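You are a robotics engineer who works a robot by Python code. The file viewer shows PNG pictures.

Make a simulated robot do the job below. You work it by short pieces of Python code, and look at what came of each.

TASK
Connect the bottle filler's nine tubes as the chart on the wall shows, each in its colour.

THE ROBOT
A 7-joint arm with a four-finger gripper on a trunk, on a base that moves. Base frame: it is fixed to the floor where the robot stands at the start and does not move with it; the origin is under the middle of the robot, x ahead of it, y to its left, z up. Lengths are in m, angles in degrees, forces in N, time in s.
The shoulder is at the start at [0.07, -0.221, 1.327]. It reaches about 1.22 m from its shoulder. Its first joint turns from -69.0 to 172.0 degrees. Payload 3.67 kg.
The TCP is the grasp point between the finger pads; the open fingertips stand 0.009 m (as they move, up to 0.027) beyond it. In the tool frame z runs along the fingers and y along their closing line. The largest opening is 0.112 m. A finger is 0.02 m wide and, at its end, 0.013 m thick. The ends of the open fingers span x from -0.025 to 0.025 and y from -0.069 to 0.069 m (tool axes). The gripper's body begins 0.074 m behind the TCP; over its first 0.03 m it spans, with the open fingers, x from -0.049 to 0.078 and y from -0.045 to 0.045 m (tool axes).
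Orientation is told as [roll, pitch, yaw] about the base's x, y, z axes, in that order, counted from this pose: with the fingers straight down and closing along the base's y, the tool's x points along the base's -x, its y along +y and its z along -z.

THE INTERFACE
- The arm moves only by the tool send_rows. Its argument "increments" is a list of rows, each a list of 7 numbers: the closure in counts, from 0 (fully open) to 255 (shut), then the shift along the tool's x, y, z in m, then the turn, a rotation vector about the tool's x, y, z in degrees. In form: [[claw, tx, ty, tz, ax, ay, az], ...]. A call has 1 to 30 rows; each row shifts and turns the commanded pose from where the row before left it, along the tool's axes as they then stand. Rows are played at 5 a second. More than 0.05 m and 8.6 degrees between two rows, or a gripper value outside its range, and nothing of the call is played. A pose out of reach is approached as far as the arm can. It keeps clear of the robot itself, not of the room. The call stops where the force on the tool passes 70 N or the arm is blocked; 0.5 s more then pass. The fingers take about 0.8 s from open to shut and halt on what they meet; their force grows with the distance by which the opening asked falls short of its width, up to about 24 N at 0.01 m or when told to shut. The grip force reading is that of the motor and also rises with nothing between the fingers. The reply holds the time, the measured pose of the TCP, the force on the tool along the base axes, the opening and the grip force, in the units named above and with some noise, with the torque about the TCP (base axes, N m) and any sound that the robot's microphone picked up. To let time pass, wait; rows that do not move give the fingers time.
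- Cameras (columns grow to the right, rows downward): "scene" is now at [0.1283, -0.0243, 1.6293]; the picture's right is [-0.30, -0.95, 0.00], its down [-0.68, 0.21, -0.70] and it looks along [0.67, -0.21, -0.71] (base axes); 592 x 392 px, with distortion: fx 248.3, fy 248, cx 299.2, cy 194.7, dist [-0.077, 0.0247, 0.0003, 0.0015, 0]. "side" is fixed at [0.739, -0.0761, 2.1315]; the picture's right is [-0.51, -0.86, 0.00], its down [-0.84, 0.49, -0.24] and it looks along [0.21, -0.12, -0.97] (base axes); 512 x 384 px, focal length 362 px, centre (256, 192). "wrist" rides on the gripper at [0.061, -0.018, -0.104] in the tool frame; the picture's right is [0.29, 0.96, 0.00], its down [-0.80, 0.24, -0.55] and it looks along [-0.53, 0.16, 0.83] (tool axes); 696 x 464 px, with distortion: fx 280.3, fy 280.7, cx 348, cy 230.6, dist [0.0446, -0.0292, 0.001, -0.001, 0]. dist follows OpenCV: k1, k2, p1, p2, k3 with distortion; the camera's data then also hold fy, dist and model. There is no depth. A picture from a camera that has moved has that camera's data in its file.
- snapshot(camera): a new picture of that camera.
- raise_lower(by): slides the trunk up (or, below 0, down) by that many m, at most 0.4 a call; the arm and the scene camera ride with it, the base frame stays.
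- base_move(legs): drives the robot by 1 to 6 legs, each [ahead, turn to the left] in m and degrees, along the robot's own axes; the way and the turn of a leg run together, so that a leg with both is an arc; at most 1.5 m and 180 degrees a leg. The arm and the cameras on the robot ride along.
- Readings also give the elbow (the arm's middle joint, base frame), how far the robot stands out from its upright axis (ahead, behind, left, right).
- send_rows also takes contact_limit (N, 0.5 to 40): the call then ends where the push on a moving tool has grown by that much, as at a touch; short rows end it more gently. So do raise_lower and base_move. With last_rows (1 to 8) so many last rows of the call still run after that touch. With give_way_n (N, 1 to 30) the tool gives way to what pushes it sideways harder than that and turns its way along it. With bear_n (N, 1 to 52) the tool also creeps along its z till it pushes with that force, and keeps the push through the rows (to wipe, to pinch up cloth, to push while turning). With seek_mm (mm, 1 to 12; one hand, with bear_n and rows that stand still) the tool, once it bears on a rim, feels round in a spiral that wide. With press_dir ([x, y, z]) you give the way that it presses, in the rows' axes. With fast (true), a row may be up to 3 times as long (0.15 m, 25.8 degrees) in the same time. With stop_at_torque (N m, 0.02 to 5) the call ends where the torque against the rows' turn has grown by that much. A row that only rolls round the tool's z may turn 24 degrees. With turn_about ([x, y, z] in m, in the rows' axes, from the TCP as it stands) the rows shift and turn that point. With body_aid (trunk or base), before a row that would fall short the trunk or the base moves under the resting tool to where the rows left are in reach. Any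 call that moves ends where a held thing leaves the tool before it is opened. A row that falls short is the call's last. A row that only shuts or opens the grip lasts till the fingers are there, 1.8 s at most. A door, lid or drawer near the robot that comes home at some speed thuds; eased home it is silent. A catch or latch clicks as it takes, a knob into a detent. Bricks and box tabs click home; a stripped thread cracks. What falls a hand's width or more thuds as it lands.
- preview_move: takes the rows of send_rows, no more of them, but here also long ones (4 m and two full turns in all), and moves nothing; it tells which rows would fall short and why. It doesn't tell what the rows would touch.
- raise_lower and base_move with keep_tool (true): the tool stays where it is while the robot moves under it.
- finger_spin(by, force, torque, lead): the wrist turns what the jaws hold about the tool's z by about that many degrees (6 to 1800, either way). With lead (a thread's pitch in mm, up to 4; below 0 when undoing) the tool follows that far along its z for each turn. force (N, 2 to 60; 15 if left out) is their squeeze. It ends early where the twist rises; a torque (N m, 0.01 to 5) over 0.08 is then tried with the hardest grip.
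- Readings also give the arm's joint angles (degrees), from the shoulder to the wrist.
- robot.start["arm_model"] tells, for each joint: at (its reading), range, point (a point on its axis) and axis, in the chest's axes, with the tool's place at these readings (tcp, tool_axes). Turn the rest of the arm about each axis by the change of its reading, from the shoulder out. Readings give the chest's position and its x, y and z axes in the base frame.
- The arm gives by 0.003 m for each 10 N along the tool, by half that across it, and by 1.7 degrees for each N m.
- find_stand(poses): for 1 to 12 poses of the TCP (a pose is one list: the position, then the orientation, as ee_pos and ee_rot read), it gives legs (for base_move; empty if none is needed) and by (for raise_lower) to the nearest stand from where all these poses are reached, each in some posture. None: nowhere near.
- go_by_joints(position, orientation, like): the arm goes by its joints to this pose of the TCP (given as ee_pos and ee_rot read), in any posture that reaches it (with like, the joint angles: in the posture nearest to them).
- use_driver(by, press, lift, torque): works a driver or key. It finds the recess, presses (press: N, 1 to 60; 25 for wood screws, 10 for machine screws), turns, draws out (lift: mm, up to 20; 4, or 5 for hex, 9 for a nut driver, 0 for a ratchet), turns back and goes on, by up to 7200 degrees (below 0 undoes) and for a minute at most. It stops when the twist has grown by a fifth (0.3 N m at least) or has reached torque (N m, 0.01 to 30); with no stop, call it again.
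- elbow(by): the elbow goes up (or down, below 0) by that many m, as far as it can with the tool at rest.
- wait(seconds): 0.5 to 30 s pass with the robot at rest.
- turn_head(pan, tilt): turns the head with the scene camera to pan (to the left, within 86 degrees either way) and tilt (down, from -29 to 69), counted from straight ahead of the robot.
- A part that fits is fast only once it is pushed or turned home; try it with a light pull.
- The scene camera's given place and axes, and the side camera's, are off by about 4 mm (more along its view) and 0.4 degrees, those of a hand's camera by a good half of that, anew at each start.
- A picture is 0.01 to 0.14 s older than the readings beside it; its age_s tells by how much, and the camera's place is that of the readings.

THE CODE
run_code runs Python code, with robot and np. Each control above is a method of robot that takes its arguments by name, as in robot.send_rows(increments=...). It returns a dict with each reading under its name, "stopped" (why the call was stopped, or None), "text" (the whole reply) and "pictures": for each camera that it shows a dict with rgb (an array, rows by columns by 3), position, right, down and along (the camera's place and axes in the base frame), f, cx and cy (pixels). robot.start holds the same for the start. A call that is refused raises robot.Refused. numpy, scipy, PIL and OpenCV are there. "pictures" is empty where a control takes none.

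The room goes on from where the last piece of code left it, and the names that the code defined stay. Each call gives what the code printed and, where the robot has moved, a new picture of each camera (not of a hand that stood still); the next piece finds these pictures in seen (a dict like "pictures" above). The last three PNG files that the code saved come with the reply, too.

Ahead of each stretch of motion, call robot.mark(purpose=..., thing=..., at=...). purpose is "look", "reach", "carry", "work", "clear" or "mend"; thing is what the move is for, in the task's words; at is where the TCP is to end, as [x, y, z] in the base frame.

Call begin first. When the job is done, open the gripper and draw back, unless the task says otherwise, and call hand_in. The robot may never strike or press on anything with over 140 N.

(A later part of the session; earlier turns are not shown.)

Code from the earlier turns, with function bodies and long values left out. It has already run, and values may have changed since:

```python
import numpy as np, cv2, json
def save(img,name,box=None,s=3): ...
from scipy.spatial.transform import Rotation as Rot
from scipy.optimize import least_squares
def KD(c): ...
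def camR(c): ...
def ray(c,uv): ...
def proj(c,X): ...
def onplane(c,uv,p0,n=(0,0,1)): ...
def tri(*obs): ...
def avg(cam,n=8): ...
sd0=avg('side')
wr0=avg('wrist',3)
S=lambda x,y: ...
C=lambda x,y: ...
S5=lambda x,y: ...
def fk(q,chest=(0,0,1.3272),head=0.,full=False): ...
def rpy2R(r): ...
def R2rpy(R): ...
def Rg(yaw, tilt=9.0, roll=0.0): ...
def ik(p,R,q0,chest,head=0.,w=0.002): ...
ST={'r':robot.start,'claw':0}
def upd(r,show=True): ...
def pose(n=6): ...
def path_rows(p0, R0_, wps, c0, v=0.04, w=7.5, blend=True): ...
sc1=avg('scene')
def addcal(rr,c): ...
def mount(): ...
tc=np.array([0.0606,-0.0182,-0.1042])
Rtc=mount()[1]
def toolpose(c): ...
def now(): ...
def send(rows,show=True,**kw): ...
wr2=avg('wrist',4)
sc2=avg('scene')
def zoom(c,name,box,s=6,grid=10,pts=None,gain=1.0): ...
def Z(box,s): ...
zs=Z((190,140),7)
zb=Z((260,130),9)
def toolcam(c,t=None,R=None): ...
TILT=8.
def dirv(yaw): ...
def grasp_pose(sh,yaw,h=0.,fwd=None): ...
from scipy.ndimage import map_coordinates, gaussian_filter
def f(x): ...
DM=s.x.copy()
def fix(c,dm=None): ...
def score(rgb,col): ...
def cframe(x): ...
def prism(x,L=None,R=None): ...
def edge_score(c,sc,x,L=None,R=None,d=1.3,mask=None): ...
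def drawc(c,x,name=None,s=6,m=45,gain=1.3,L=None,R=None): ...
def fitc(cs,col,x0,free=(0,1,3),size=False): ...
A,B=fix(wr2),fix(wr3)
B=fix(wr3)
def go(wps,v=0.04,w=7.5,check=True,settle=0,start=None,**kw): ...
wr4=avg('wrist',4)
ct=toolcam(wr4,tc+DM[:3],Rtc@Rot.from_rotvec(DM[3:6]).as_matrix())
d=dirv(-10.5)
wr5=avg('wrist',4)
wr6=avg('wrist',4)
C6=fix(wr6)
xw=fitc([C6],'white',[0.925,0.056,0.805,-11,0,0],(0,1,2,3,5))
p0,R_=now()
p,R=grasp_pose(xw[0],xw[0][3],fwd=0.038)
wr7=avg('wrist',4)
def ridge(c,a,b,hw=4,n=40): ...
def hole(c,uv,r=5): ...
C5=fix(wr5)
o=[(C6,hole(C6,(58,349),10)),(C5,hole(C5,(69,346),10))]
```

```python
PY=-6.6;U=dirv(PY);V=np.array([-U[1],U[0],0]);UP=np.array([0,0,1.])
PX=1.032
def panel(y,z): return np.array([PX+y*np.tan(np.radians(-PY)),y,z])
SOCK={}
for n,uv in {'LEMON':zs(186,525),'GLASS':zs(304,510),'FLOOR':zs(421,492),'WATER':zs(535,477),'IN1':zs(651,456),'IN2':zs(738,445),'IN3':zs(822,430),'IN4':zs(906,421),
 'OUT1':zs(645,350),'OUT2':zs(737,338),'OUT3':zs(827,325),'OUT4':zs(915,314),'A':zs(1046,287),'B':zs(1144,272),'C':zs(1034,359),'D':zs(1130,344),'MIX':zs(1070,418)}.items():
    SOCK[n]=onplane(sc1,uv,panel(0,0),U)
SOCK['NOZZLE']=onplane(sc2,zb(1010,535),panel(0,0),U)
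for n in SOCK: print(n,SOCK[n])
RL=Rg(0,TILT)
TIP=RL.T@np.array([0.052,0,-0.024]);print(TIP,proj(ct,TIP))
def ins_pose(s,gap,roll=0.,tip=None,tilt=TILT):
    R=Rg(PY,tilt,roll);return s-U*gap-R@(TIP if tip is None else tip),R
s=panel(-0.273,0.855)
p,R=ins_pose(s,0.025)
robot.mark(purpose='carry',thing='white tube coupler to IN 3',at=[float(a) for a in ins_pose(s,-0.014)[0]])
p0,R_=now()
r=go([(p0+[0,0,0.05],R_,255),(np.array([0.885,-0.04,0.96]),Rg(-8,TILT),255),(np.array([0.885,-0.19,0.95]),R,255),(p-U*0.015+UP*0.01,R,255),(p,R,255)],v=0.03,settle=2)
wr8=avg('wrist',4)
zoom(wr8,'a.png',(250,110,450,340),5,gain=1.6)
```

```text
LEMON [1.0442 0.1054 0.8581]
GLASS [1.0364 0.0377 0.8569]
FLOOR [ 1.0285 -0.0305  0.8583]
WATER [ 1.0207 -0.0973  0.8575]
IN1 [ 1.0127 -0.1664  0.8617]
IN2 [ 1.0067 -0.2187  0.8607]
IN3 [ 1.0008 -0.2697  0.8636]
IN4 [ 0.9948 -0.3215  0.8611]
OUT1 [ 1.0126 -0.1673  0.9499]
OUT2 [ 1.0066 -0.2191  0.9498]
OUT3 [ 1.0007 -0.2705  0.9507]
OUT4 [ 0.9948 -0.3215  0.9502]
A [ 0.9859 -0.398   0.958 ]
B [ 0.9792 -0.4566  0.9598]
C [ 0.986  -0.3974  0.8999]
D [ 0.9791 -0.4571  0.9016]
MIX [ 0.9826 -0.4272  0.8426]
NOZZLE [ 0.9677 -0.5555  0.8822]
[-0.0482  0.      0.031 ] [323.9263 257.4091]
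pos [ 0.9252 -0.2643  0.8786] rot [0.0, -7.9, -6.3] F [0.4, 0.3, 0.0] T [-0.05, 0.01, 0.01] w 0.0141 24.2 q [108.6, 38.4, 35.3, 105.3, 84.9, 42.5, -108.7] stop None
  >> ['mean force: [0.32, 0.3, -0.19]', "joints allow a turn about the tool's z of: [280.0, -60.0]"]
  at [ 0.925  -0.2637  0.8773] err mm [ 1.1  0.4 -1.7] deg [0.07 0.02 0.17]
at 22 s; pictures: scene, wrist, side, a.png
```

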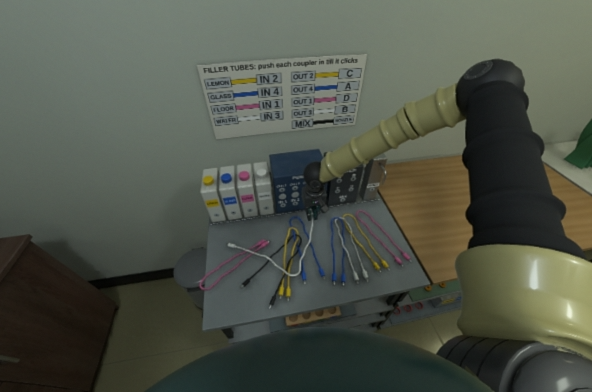

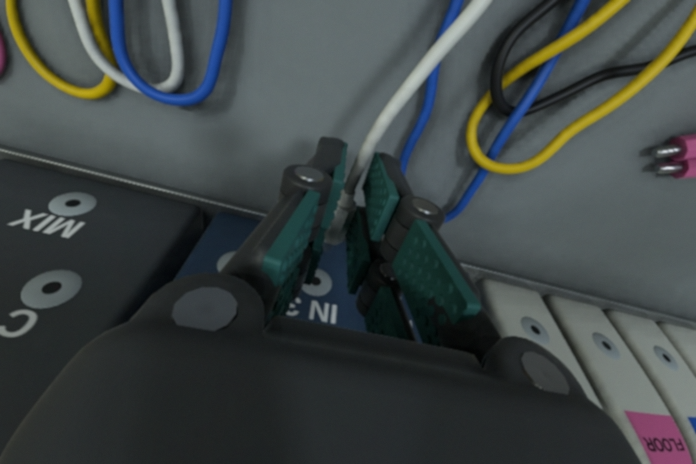

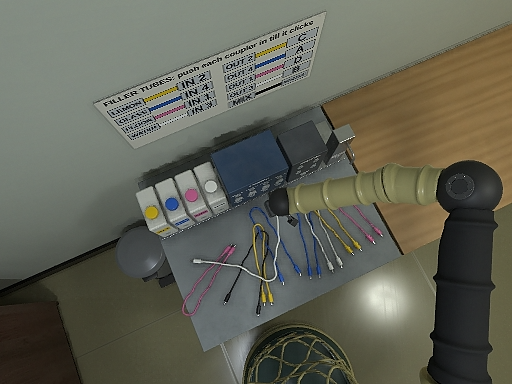

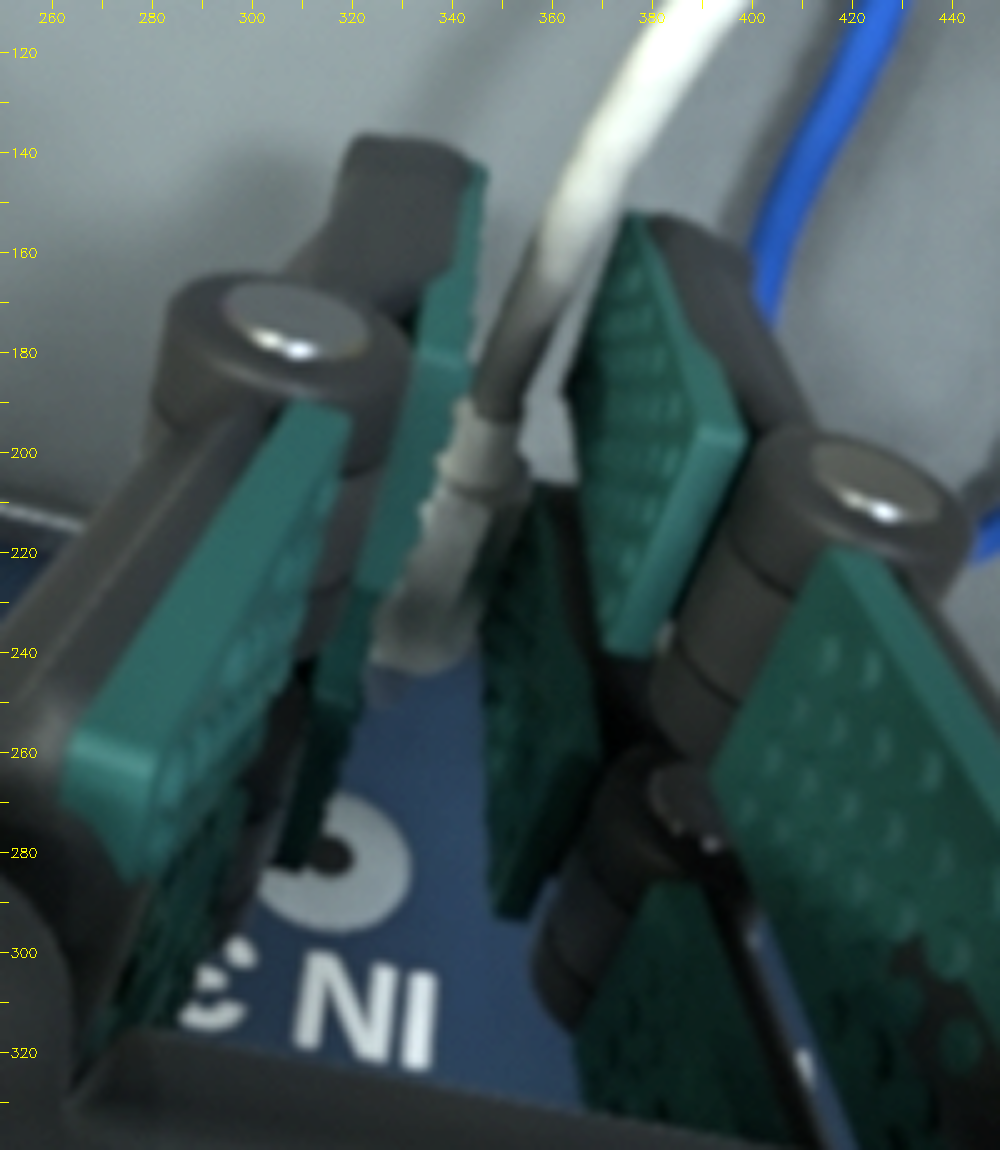

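```python
def ringpts(cen,r,n=48):
    a=np.linspace(0,2*np.pi,n,endpoint=False);return cen+r*(np.outer(np.cos(a),V)+np.outer(np.sin(a),UP))
def ring_edges(c,cen,r,sign,mask=None,hw=3.,n=48):
    g=gaussian_filter(c['rgb'].astype(float).mean(2),0.6)
    uv=proj(c,ringpts(cen,r,n));t=np.roll(uv,-1,0)-np.roll(uv,1,0);nn=np.c_[t[:,1],-t[:,0]];nn/=np.linalg.norm(nn,axis=1)[:,None]
    nn*=np.sign(((uv-uv.mean(0))*nn).sum(1))[:,None];s_=np.linspace(-hw,hw,int(hw*20)+1);out=[];st=[]
    for p,q in zip(uv,nn):
        Q=p+np.outer(s_,q);v=map_coordinates(g,[Q[:,1],Q[:,0]],order=3,mode='nearest');dv=-sign*np.gradient(v,s_);k=dv.argmax()
        ok=2<k<len(s_)-3 and (mask is None or map_coordinates(mask,[Q[:,1],Q[:,0]],order=0,mode='nearest').min()>0)
        if ok: out.append(Q[k]);st.append(dv[k])
    out=np.array(out);st=np.array(st)
    return out[st>0.4*np.percentile(st,70)]
def fitring(c,uv0,r0=0.011,sign=1,mask=None,plane=None):
    # returns centre on the assumed plane and apparent radius there
    pl=panel(0,0) if plane is None else plane
    cen=onplane(c,uv0,pl,U);r=r0
    for hw in (4,2.5,2):
        E=ring_edges(c,cen,r,sign,mask,hw);X=np.array([onplane(c,e,pl,U) for e in E])
        s=least_squares(lambda v:(np.linalg.norm(X-(cen+v[0]*V+v[1]*UP),axis=1)-v[2])*1000,[0,0,r],loss='cauchy',f_scale=0.15,x_scale=0.001)
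        cen=cen+s.x[0]*V+s.x[1]*UP;r=s.x[2]
    return cen,r,E
C8=fix(wr8);C7=fix(wr7)
FM=np.ones((464,696),np.uint8)
cv2.fillPoly(FM,[np.array([(347,140),(345,190),(336,212),(325,245),(321,262),(316,277),(312,286),(302,287),(296,299),(287,316),(265,330),(200,330),(200,275),(250,235),(280,165),(320,135)],np.int32)],0)
RINGS=[]
for nm,c,uv,sg,m in [('IN3',C8,(315.8,281.2),1,FM),('MIX',C8,(72,204),1,None),('C',C8,(51,288),1,None),('WATER',C8,(535,329),-1,None),('FLOOR',C8,(606,344),-1,None),('GLASS',C8,(666,356),-1,None),
  ('WATER',C6,(57,349),-1,None),('WATER',C5,(69,345),-1,None),('IN1',B,(24,311),1,None),('FLOOR',A,(237.5,250),-1,None),('GLASS',A,(298,265.5),-1,None),('LEMON',A,(353.5,280),-1,None),('IN2',A,(35,199),1,None)]:
    cen,rr,E=fitring(c,uv,sign=sg,mask=m);print(nm,cen,round(rr*1000,2),len(E),proj(c,cen),round(float((cen-c['position'])@U),3));RINGS.append((nm,c,cen,rr,E))
zoom(C8,'a.png',(290,230,350,310),12,pts=RINGS[0][4],gain=1.6)
Lc=toolcam(wr4,RL@(tc+DM[:3]),RL@Rtc@Rot.from_rotvec(DM[3:6]).as_matrix())
for h in (-0.023,-0.024,-0.025,-0.026): print(h,onplane(Lc,(327,247.3),h))
zoom(wr7,'b.png',(300,180,370,270),12,gain=1.6)
```

```text
IN3 [ 1.0005 -0.2727  0.8536] 11.42 28 [314.9756 280.9673] 0.151
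MIX [ 0.9825 -0.428   0.8342] 11.34 48 [ 72.5197 203.267 ] 0.151
C [ 0.9859 -0.3986  0.8913] 11.29 48 [ 51.3396 287.7516] 0.151
WATER [ 1.0202 -0.1021  0.8532] 11.27 30 [534.6154 329.6304] 0.151
FLOOR [ 1.0279 -0.0352  0.853 ] 11.33 32 [605.7361 345.2131] 0.151
GLASS [1.0357 0.0318 0.853 ] 11.44 30 [665.8901 357.7971] 0.151
WATER [ 1.0205 -0.0995  0.8522] 11.39 23 [ 57.4143 348.7878] 0.194
WATER [ 1.0206 -0.0989  0.8523] 11.24 21 [ 69.2563 345.3527] 0.2
IN1 [ 1.0126 -0.1674  0.8529] 11.51 48 [ 24.5839 312.2559] 0.229
FLOOR [ 1.0282 -0.0325  0.8544] 11.39 37 [237.2192 250.4351] 0.252
GLASS [1.036  0.0344 0.8542] 11.44 33 [297.8788 265.678 ] 0.252
LEMON [1.0438 0.1016 0.8538] 11.19 34 [353.3652 279.7445] 0.252
IN2 [ 1.0067 -0.2191  0.8554] 11.45 48 [ 35.0038 199.5221] 0.252
-0.023 [ 0.0419 -0.0004 -0.023 ]
-0.024 [ 0.0429 -0.0003 -0.024 ]
-0.025 [ 0.0439 -0.0002 -0.025 ]
-0.026 [ 0.0449 -0.     -0.026 ]
at 22 s; pictures: a.png, b.png
```

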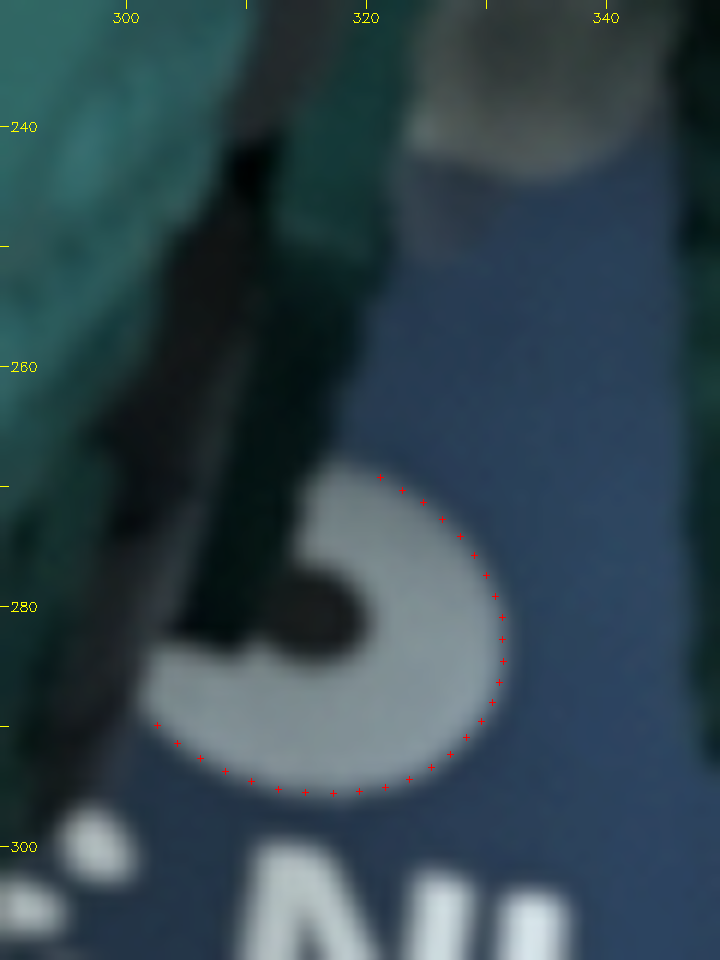

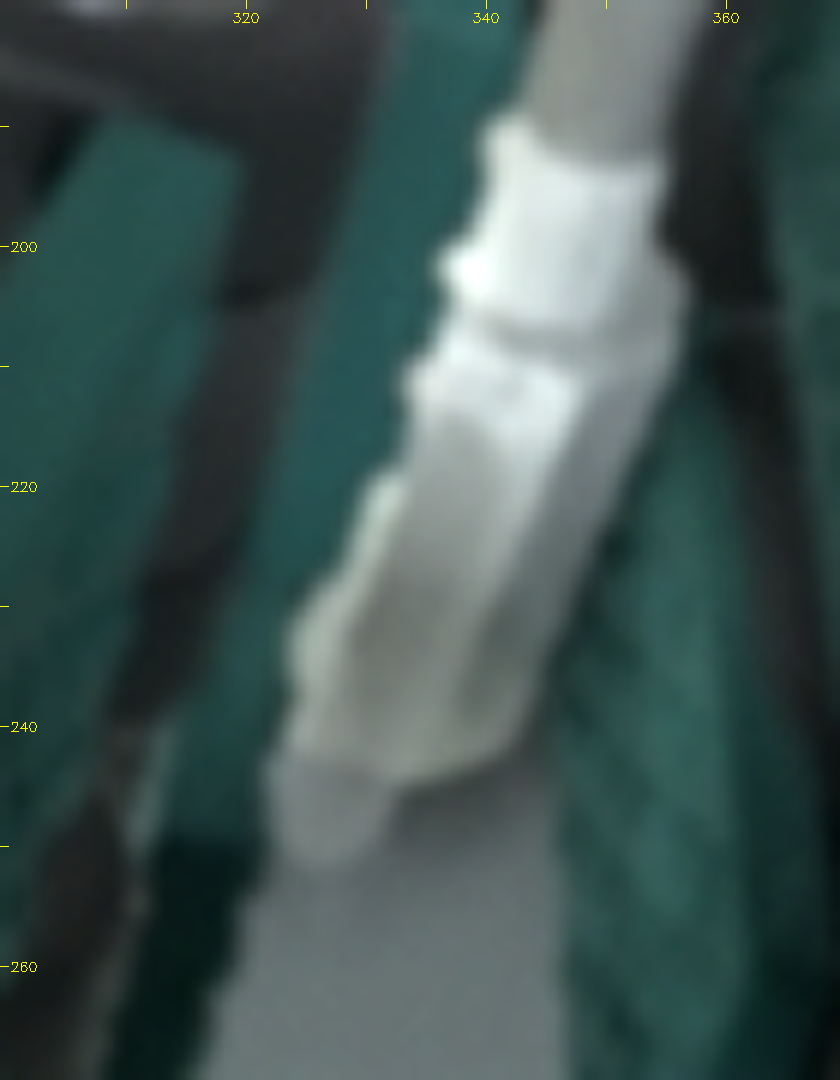

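```python
for h in (-0.024,-0.025): print('front top',onplane(Lc,(332,244.5),h+0.007),'rear top',onplane(Lc,(342.5,209.7),h+0.007))
TIP=RL.T@np.array([0.0468,-0.0002,-0.025])
s=RINGS[0][2];p0,R_=now();print('tip now',p0+R_@TIP,'socket',s)
p1,R=ins_pose(s,0.008);p2,_=ins_pose(s,-0.012)
r=go([(p1,R,255)],v=0.006,settle=0)
r=go([(p2,R,255)],v=0.0015,start=(p1,R),contact_limit=6)
wr9=avg('wrist',4);p0,R_=now();print('tip-socket',(p0+R_@TIP-s)@np.c_[U,V,UP]*1000)
zoom(wr9,'a.png',(290,200,370,290),12,gain=1.8)
```

```text
front top [ 0.0329  0.0008 -0.017 ] rear top [ 0.0078 -0.0003 -0.017 ]
front top [ 0.0339  0.001  -0.018 ] rear top [ 0.0086 -0.0001 -0.018 ]
tip now [ 0.9716 -0.2692  0.8522] socket [ 1.0005 -0.2727  0.8536]
pos [ 0.9452 -0.2668  0.8789] rot [0.0, -7.9, -6.3] F [0.5, 0.3, -0.2] T [0.05, -0.01, 0.03] w 0.0141 24.2 q [107.9, 37.7, 36.2, 102.3, 87.6, 42.7, -112.0] stop None
  >> ["joints allow a turn about the tool's z of: [280.0, -60.0]"]
  at [ 0.946  -0.2657  0.8782] err mm [-0.   0.4 -0.4] deg [0.05 0.05 0.2 ]
pos [ 0.9624 -0.2682  0.8796] rot [0.2, -7.8, -6.2] F [-2.2, 1.1, 0.4] T [0.05, -0.02, -0.03] w 0.0141 23.9 q [107.1, 37.2, 37.0, 99.6, 90.0, 42.9, -115.2] stop stopped in row 15: the force on the tool changed by as much as was asked; the commanded pose now lies on the row's line, as far along as the tool got
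  >> ["joints allow a turn about the tool's z of: [280.0, -50.0]", "stopped in row 15: the force on the tool changed by as much as was asked; the commanded pose now lies on the row's line, as far along as the tool got"]
  at [ 0.9624 -0.2675  0.8795] err mm [-3.5  1.   0.9] deg [0.18 0.19 0.53]
tip-socket [8.3145 1.0807 0.7664]
at 27 s; pictures: scene, wrist, side, a.png
```

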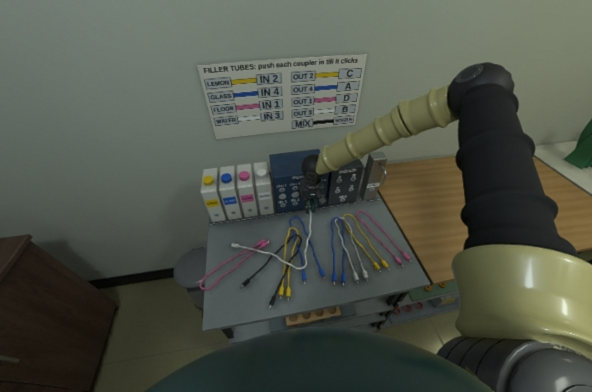

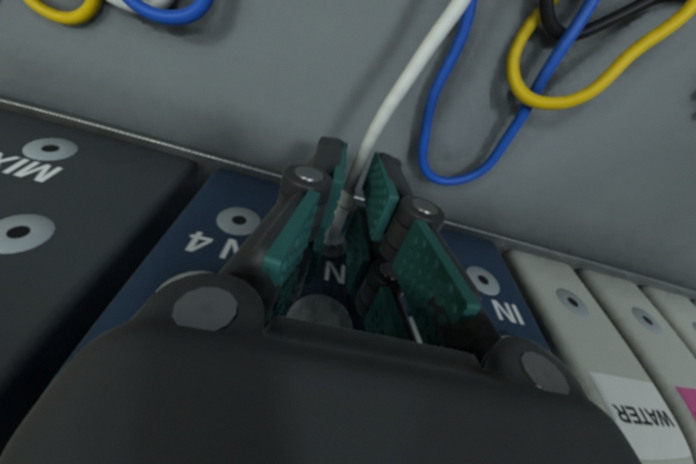

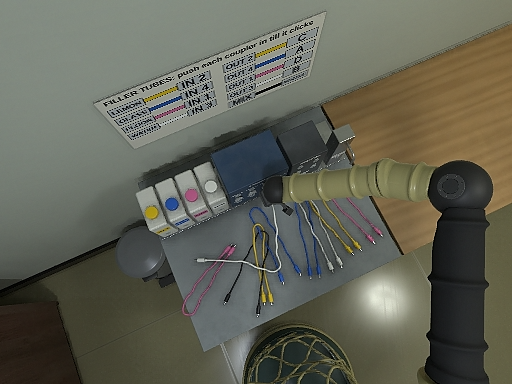

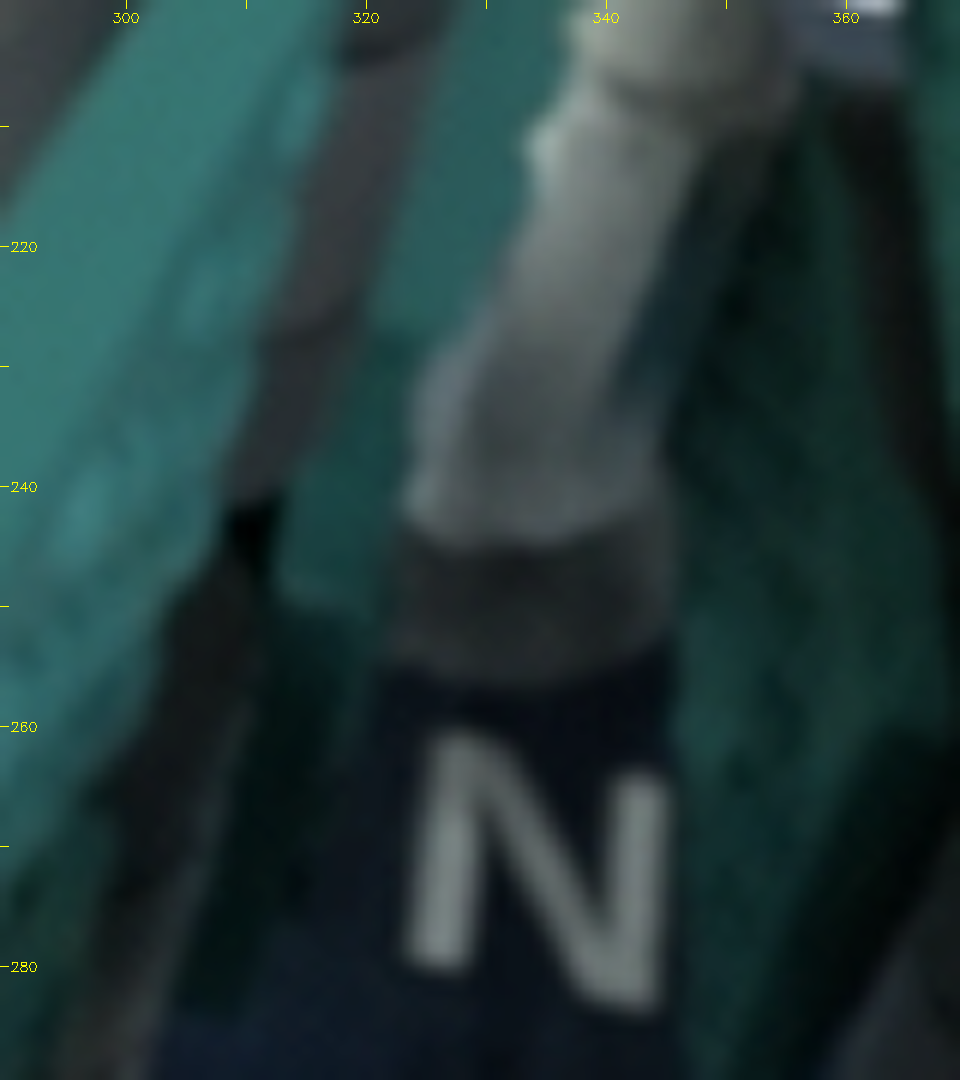

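```python
robot.mark(purpose='work',thing='white tube coupler into IN 3',at=[float(a) for a in ins_pose(s,-0.013)[0]])
p0,R_=now()
r=go([(p0+U*0.008,R_,255)],v=0.001,contact_limit=22)
wr10=avg('wrist',4);p0,R_=now();print('tip-socket',(p0+R_@TIP-s)@np.c_[U,V,UP]*1000)
zoom(wr10,'a.png',(290,200,370,290),12,gain=1.8)
```

```text
pos [ 0.9671 -0.2682  0.8784] rot [0.3, -9.2, -6.4] F [-16.2, 4.1, -2.3] T [-0.03, -2.4, -0.16] w 0.0141 23.8 q [107.1, 37.2, 36.8, 99.6, 88.4, 41.8, -113.7] stop None
  >> ["joints allow a turn about the tool's z of: [290.0, -50.0]", 'heard: snap']
  at [ 0.9663 -0.2679  0.8777] err mm [-4.1  0.5 -1.8] deg [ 0.25 -1.3  -0.22]
tip-socket [12.7445  1.1356 -0.0162]
at 29 s; pictures: scene, wrist, side, a.png
```

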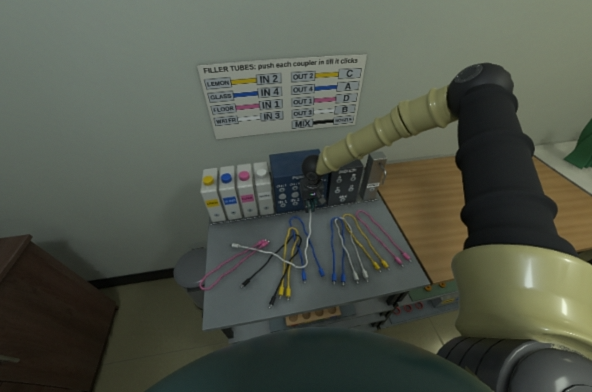

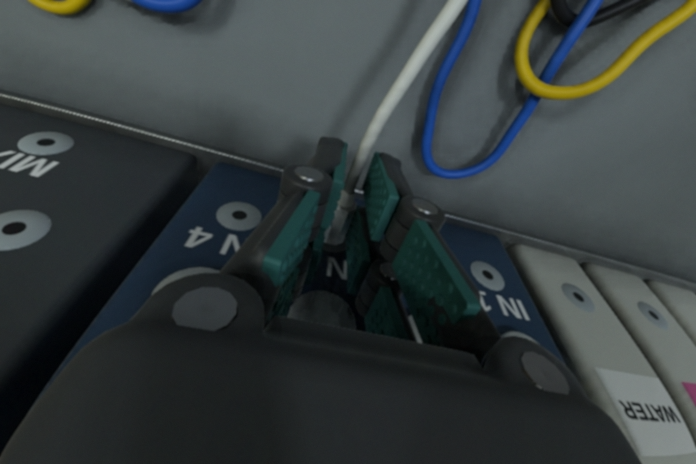

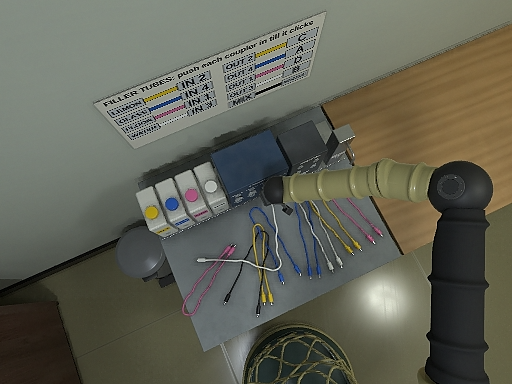

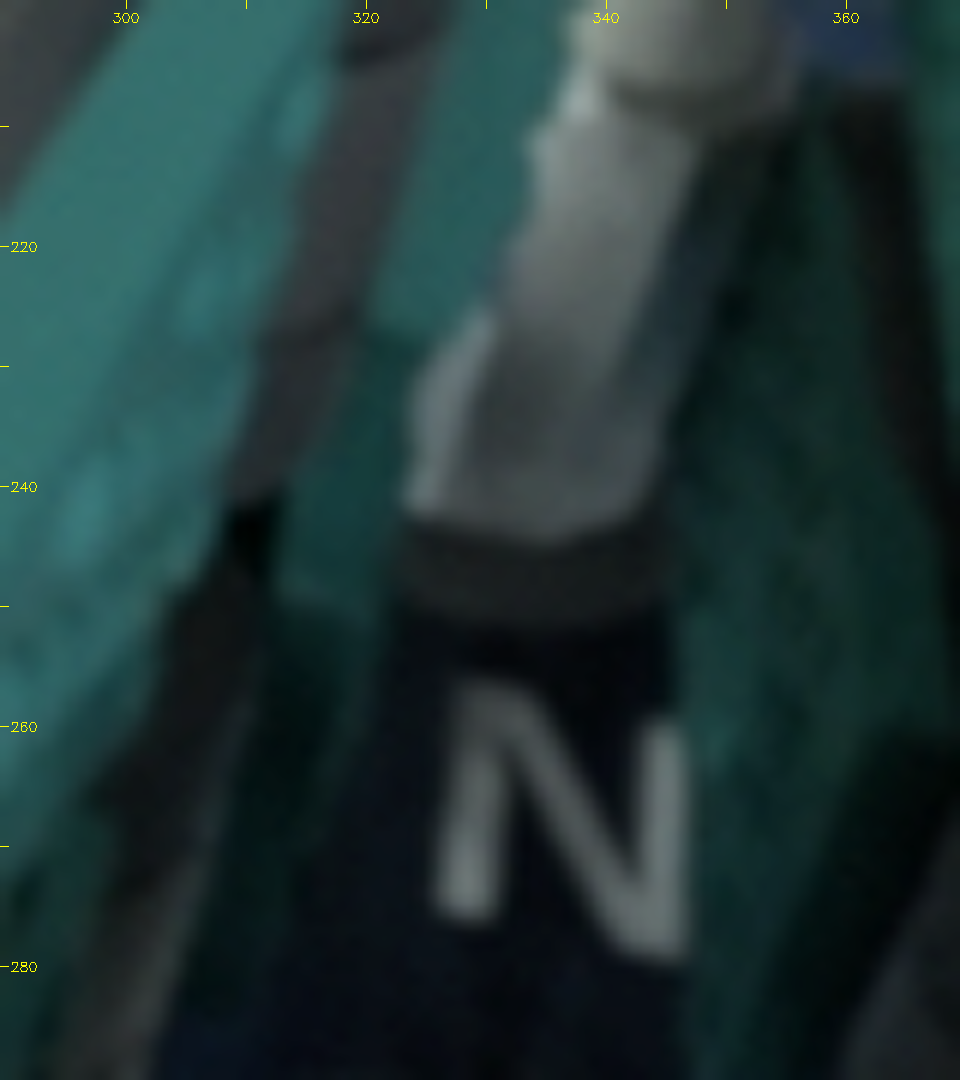

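```python
def rel(dw,n=1,claw=None,still=0,drot=None,**kw):
    p0,R_=now();c=ST['claw'] if claw is None else claw
    t=R_.T@np.array(dw)/n;a=np.zeros(3) if drot is None else R_.T@np.array(drot)/n
    r=send([[c]+[float(x) for x in np.r_[t,a]]]*n+[[c,0,0,0,0,0,0]]*still,**kw)
    return r
r=rel(-U*0.0035,2,still=3);p0,R_=now();print('tip-socket',(p0+R_@TIP-s)@np.c_[U,V,UP]*1000)
```

```text
pos [ 0.9666 -0.2681  0.8786] rot [0.3, -8.8, -6.3] F [-8.6, 3.0, 0.0] T [0.15, -0.17, 0.09] w 0.0141 23.8 q [107.1, 37.1, 36.8, 99.5, 88.8, 42.1, -114.1] stop None
  >> ['mean force: [-6.14, 2.88, -1.16]', "joints allow a turn about the tool's z of: [330.0, -50.0]"]
tip-socket [12.7051  0.1437 -0.2277]
at 30 s; pictures: scene, wrist, side
```

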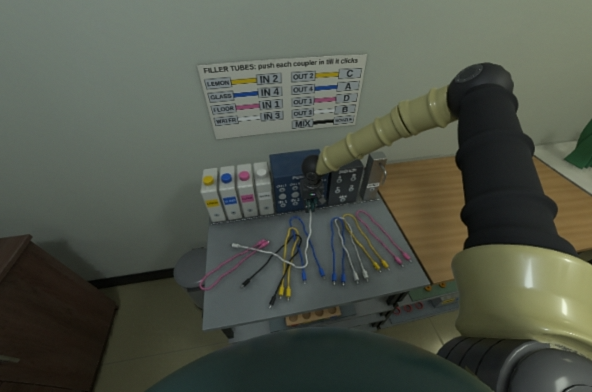

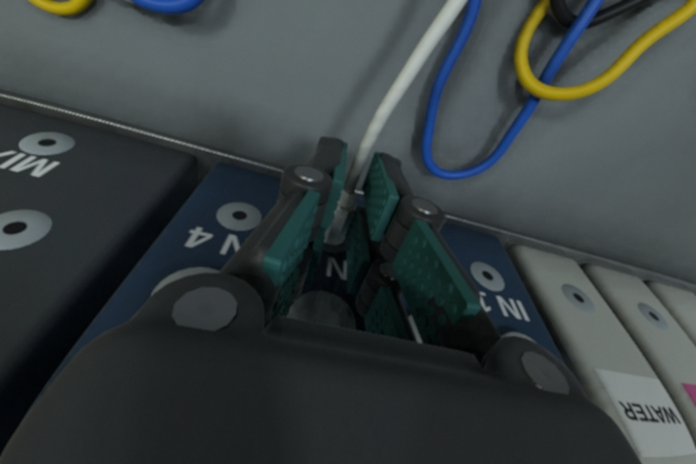

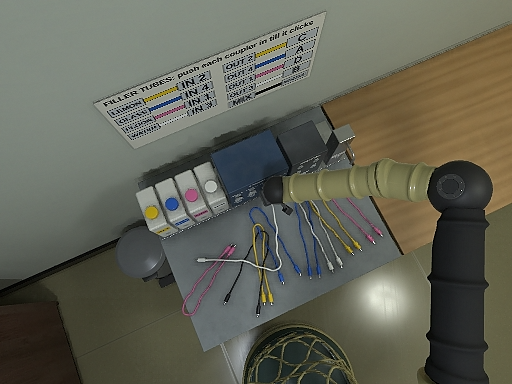

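```python
r=rel(-U*0.003,2,still=3);p0,R_=now();print('tip-socket',(p0+R_@TIP-s)@np.c_[U,V,UP]*1000)
w=avg('wrist',3);zoom(w,'a.png',(290,200,370,290),10,gain=1.8)
sd=avg('side',2);zoom(sd,'b.png',(160,200,310,330),8)
```

```text
pos [ 0.9671 -0.2676  0.8803] rot [0.2, -8.4, -6.3] F [3.6, 3.1, 0.0] T [0.02, -0.07, 0.15] w 0.0141 23.7 q [107.1, 37.2, 36.8, 99.6, 89.1, 42.4, -114.4] stop None
  >> ['mean force: [4.14, 2.82, -1.89]', "joints allow a turn about the tool's z of: [280.0, -50.0]"]
tip-socket [12.0869  0.2592  0.5376]
at 32 s; pictures: scene, wrist, side, a.png, b.png
```

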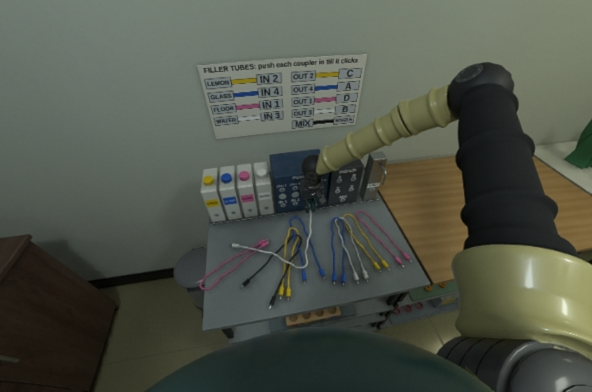

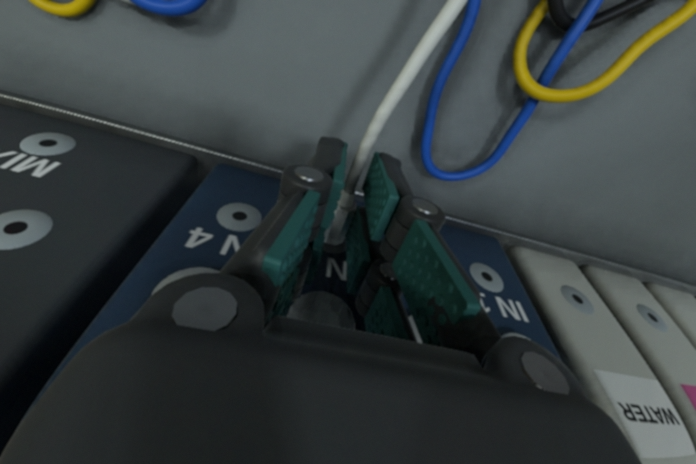

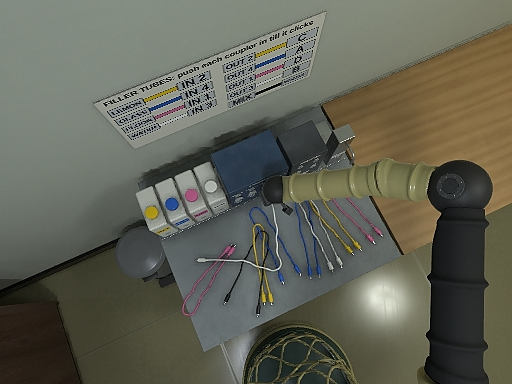

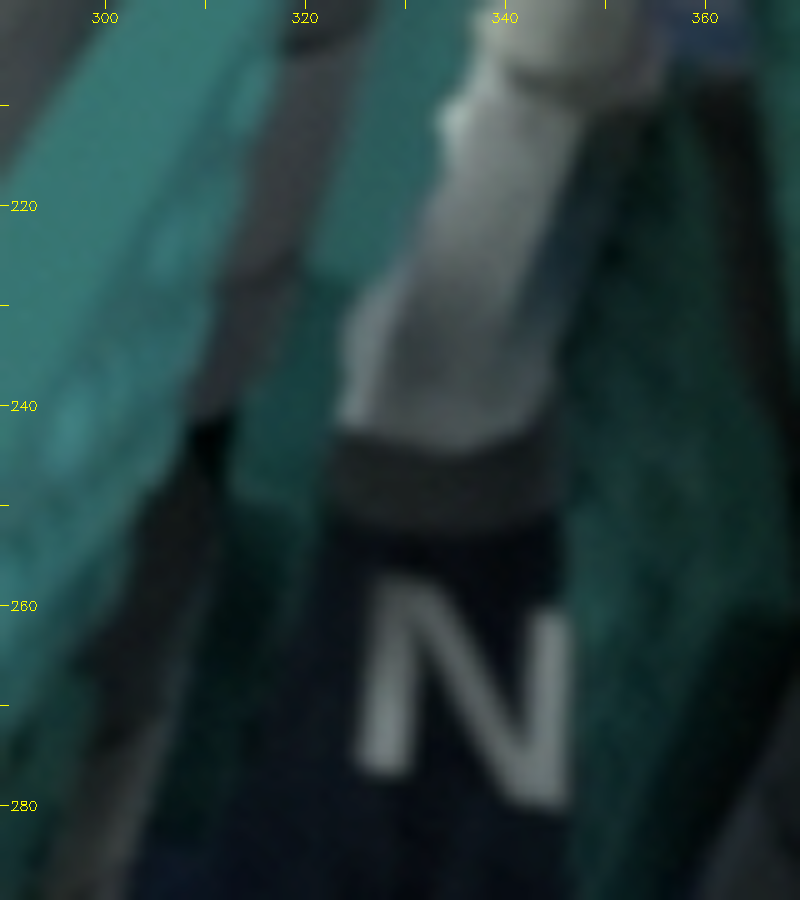

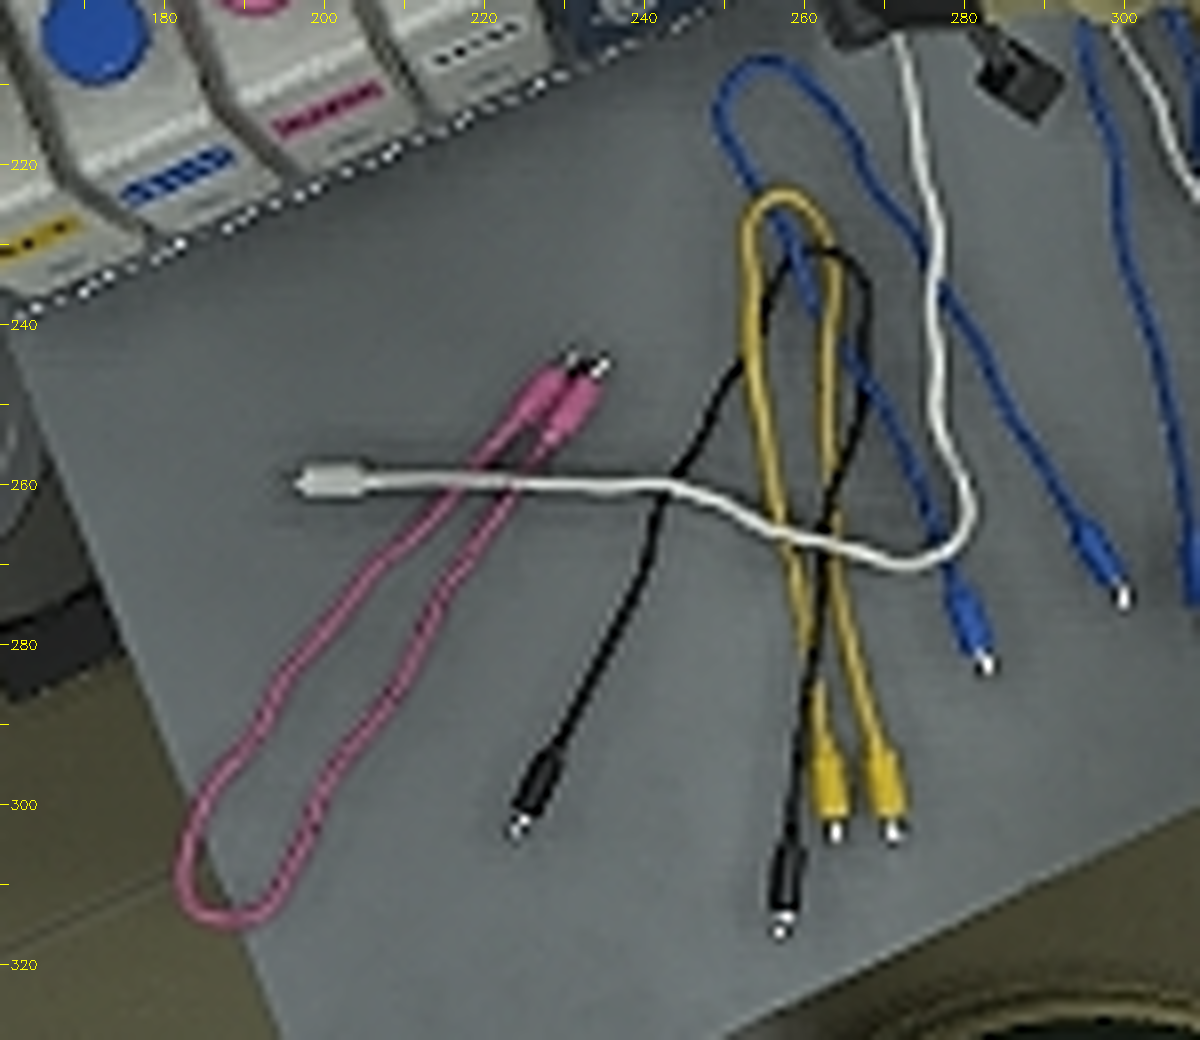

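```python
SOCK['IN3']=s
FWD=0.039
def fromside(c,tip,rear,z=0.807):
    a=onplane(c,tip,z);b=onplane(c,rear,z);dd=a-b;yaw=np.degrees(np.arctan2(dd[1],dd[0]));m=(a+b)/2
    return m+dirv(yaw)*0.0125,yaw
def release(claw=178):
    robot.mark(purpose='clear',thing='plugged coupler',at=[float(a) for a in now()[0]-U*0.03+UP*0.06])
    r=send([[claw,0,0,0,0,0,0]],show=False)
    p0,R_=now();return p0,R_
sh,yaw=fromside(sd,(197,259.5),(205,259.7));print(sh,yaw)
yaw=np.degrees(np.arctan2(*(onplane(sd,(197,259.5),.807)-onplane(sd,(215,259.7),.807))[[1,0]]));print(yaw)
p0,R_=release()
p,R=grasp_pose(sh,yaw,0.035)
robot.mark(purpose='reach',thing='white tube second coupler',at=[float(a) for a in grasp_pose(sh,yaw)[0]])
r=go([(p0-U*0.012+UP*0.03,R_,178),(p0-U*0.06+UP*0.06,R_,178),(p+UP*0.05,R,178),(p,R,178)],v=0.035,settle=2)
def look_c(col,sh,yaw,free=(0,1,3),name='a.png'):
    c=fix(avg('wrist',4));best=None
    sc=gaussian_filter(score(c['rgb'],col),0.8)
    cand=[]
    for dx in np.arange(-.012,.0121,.002):
        for dy in np.arange(-.012,.0121,.002):
            for da in(-10,0,10):
                x=[sh[0]+dx,sh[1]+dy,0.8062,yaw+da,0,0];cand.append((edge_score(c,sc,x,d=2.5),x))
    x=max(cand,key=lambda a:a[0])[1]
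    f=fitc([c],col,x,free);f2=fitc([c],col,f[0],(0,1,2,3,5));print('fit',f[0],round(f[3],3),'free',f2[0],round(f2[3],3))
    uv=proj(c,prism(f[0]));pg,Rg_=grasp_pose(f[0],f[0][3])
    foot=[pg+Rg_@np.array([x_,y_,0.027]) for x_ in(-.025,-.005,.005,.025) for y_ in(-.0295,-.0165,.0165,.0295)]
    zoom(c,name,(220,70,480,290),4,pts=np.vstack([cv2.convexHull(uv.astype(np.float32))[:,0],proj(c,foot)]),gain=1.4)
    return f[0],c
x,c=look_c('white',sh,yaw)
```

```text
[0.9147 0.0652 0.807 ] 58.12007282511642
58.90239523415978
pos [0.8947 0.0319 0.8643] rot [-0.1, -8.1, 59.1] F [-0.7, -1.0, -0.2] T [0.01, 0.03, 0.02] w 0.0341 0.0 q [100.9, 16.2, 46.5, 100.9, 90.1, 41.2, -157.3] stop None
  >> ['mean force: [0.33, -0.05, -0.39]', "joints allow a turn about the tool's z of: [330.0, -10.0]"]
  at [0.8937 0.0307 0.8651] err mm [-0.9 -1.1 -0.1] deg [ 0.08 -0.01  0.2 ]
fit [ 0.9118  0.0639  0.8062 60.1799  0.      0.    ] 0.372 free [ 0.912   0.0642  0.8057 60.1125  0.      4.2572] 0.377
at 37 s; pictures: scene, wrist, side, a.png
```

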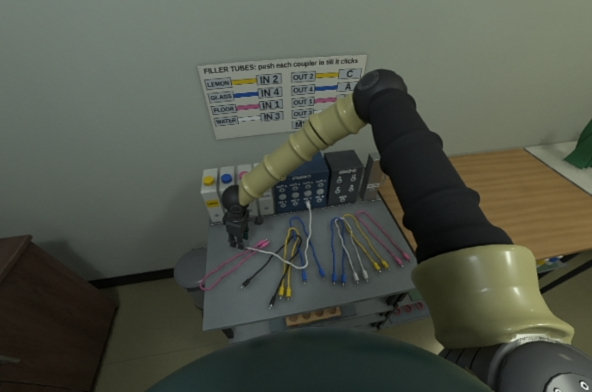

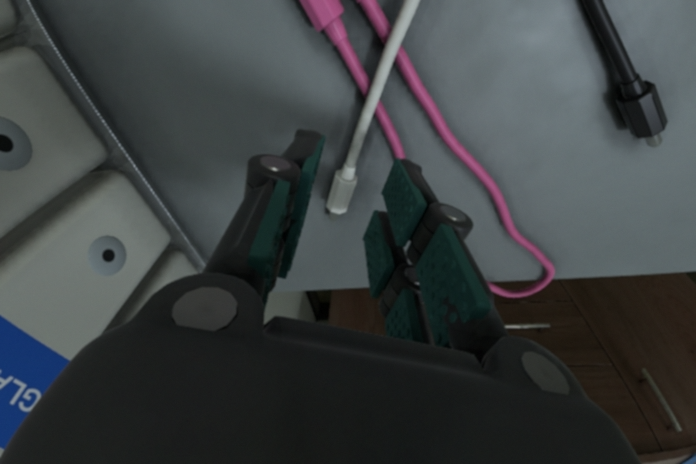

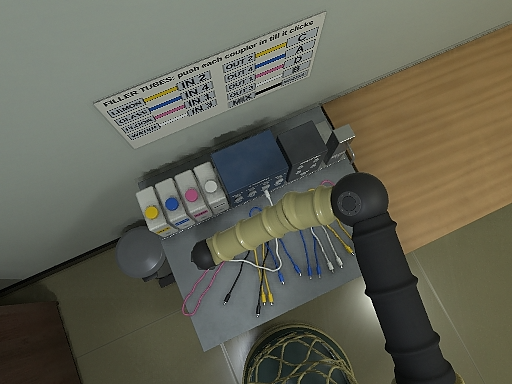

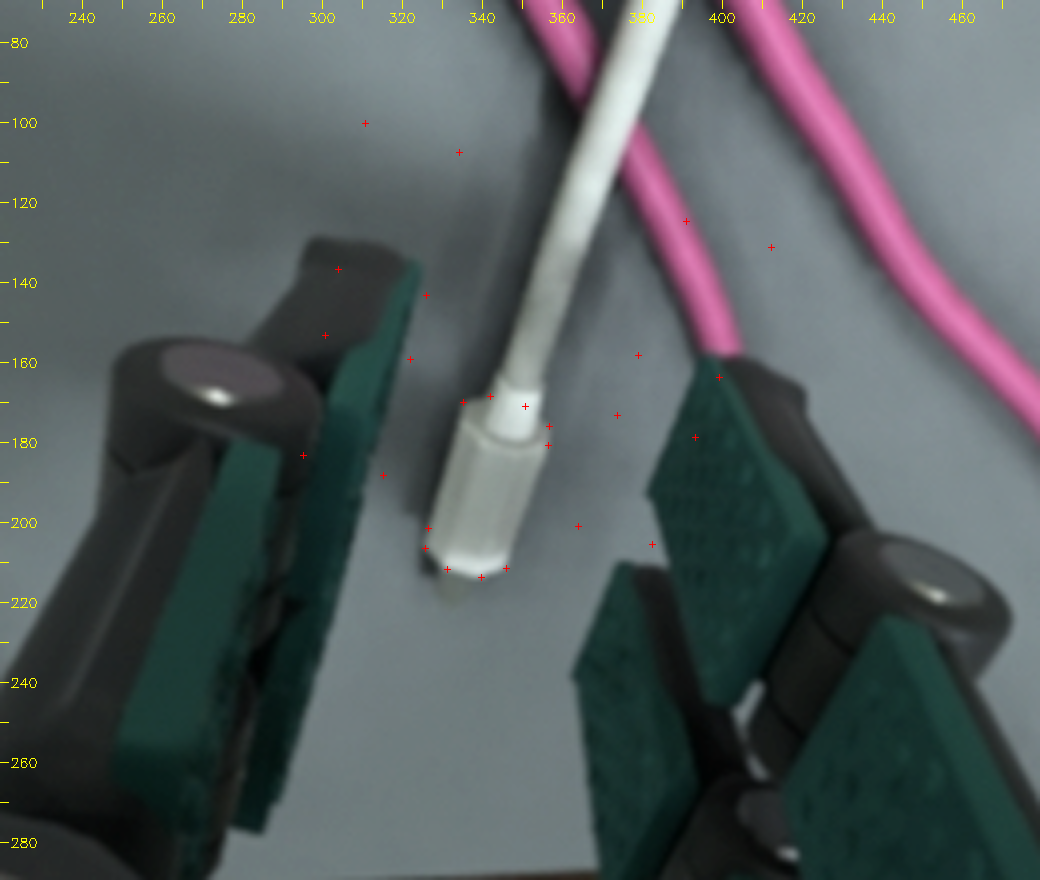

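```python
def touchdown(x,off=(0,0),claw=None,zt=0.8300):
    claw=ST['claw'] if claw is None else claw
    p,R=grasp_pose(x,x[3]);d=dirv(x[3]);l=np.array([-d[1],d[0],0]);p=p+d*off[0]+l*off[1];p[2]=zt
    go([(p+UP*0.007,R,claw)],v=0.012,show=False)
    r=go([(p-UP*0.005,R,claw)],v=0.002,start=(p+UP*0.007,R),contact_limit=5)
    return r
touchdown(x,(0.019,-0.006))
d=dirv(x[3]);l=np.array([-d[1],d[0],0])
r=rel(-d*0.020+l*0.005+UP*0.0004,3,still=2)
def look_in(col,x,name='a.png'):
    c=fix(avg('wrist',4));p0,R_=now();x=np.array(x,float);x[2]=p0[2]-0.0245
    f=fitc([c],col,x,(0,1,3));d=dirv(f[0][3]);l=np.array([-d[1],d[0],0])
    print('in hand: fwd,left,up',((f[0][:3]-p0)@np.c_[d,l,UP]*1000).round(1),'dyaw',round((f[0][3]-R2rpy(R_)[2]+180)%360-180,1),round(f[3],2))
    zoom(c,name,(260,110,440,290),5,pts=cv2.convexHull(proj(c,prism(f[0])).astype(np.float32))[:,0],gain=1.6)
    return f[0]
x=look_in('white',x)
```

```text
at [0.9086 0.0442 0.8367] err mm [ 1.6  0.6 -0.3] deg [ 0.04  0.04 -0.34]
pos [0.9078 0.0439 0.8312] rot [0.0, -8.0, 59.9] F [0.4, 0.2, 1.1] T [-0.01, 0.04, 0.01] w 0.0341 0.0 q [97.4, 14.1, 46.5, 96.2, 90.4, 40.5, -159.7] stop stopped in row 8: the force on the tool changed by as much as was asked; the commanded pose now lies on the row's line, as far along as the tool got
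  >> ["joints allow a turn about the tool's z of: [330.0, -10.0]", "stopped in row 8: the force on the tool changed by as much as was asked; the commanded pose now lies on the row's line, as far along as the tool got"]
  at [0.9075 0.0434 0.8307] err mm [ 0.4 -0.2  5.7] deg [-0.11  0.08 -0.37]
pos [0.8925 0.0293 0.8305] rot [0.0, -8.0, 59.9] F [-1.0, 0.3, 2.1] T [-0.04, 0.04, -0.02] w 0.0341 0.4 q [98.3, 15.5, 45.4, 99.1, 88.3, 39.6, -157.6] stop None
  >> ['mean force: [0.0, 0.89, 1.59]', "joints allow a turn about the tool's z of: [330.0, -10.0]"]
in hand: fwd,left,up [ 29.7  -0.5 -24.5] dyaw 0.5 0.4
at 41 s; pictures: scene, wrist, side, a.png
```

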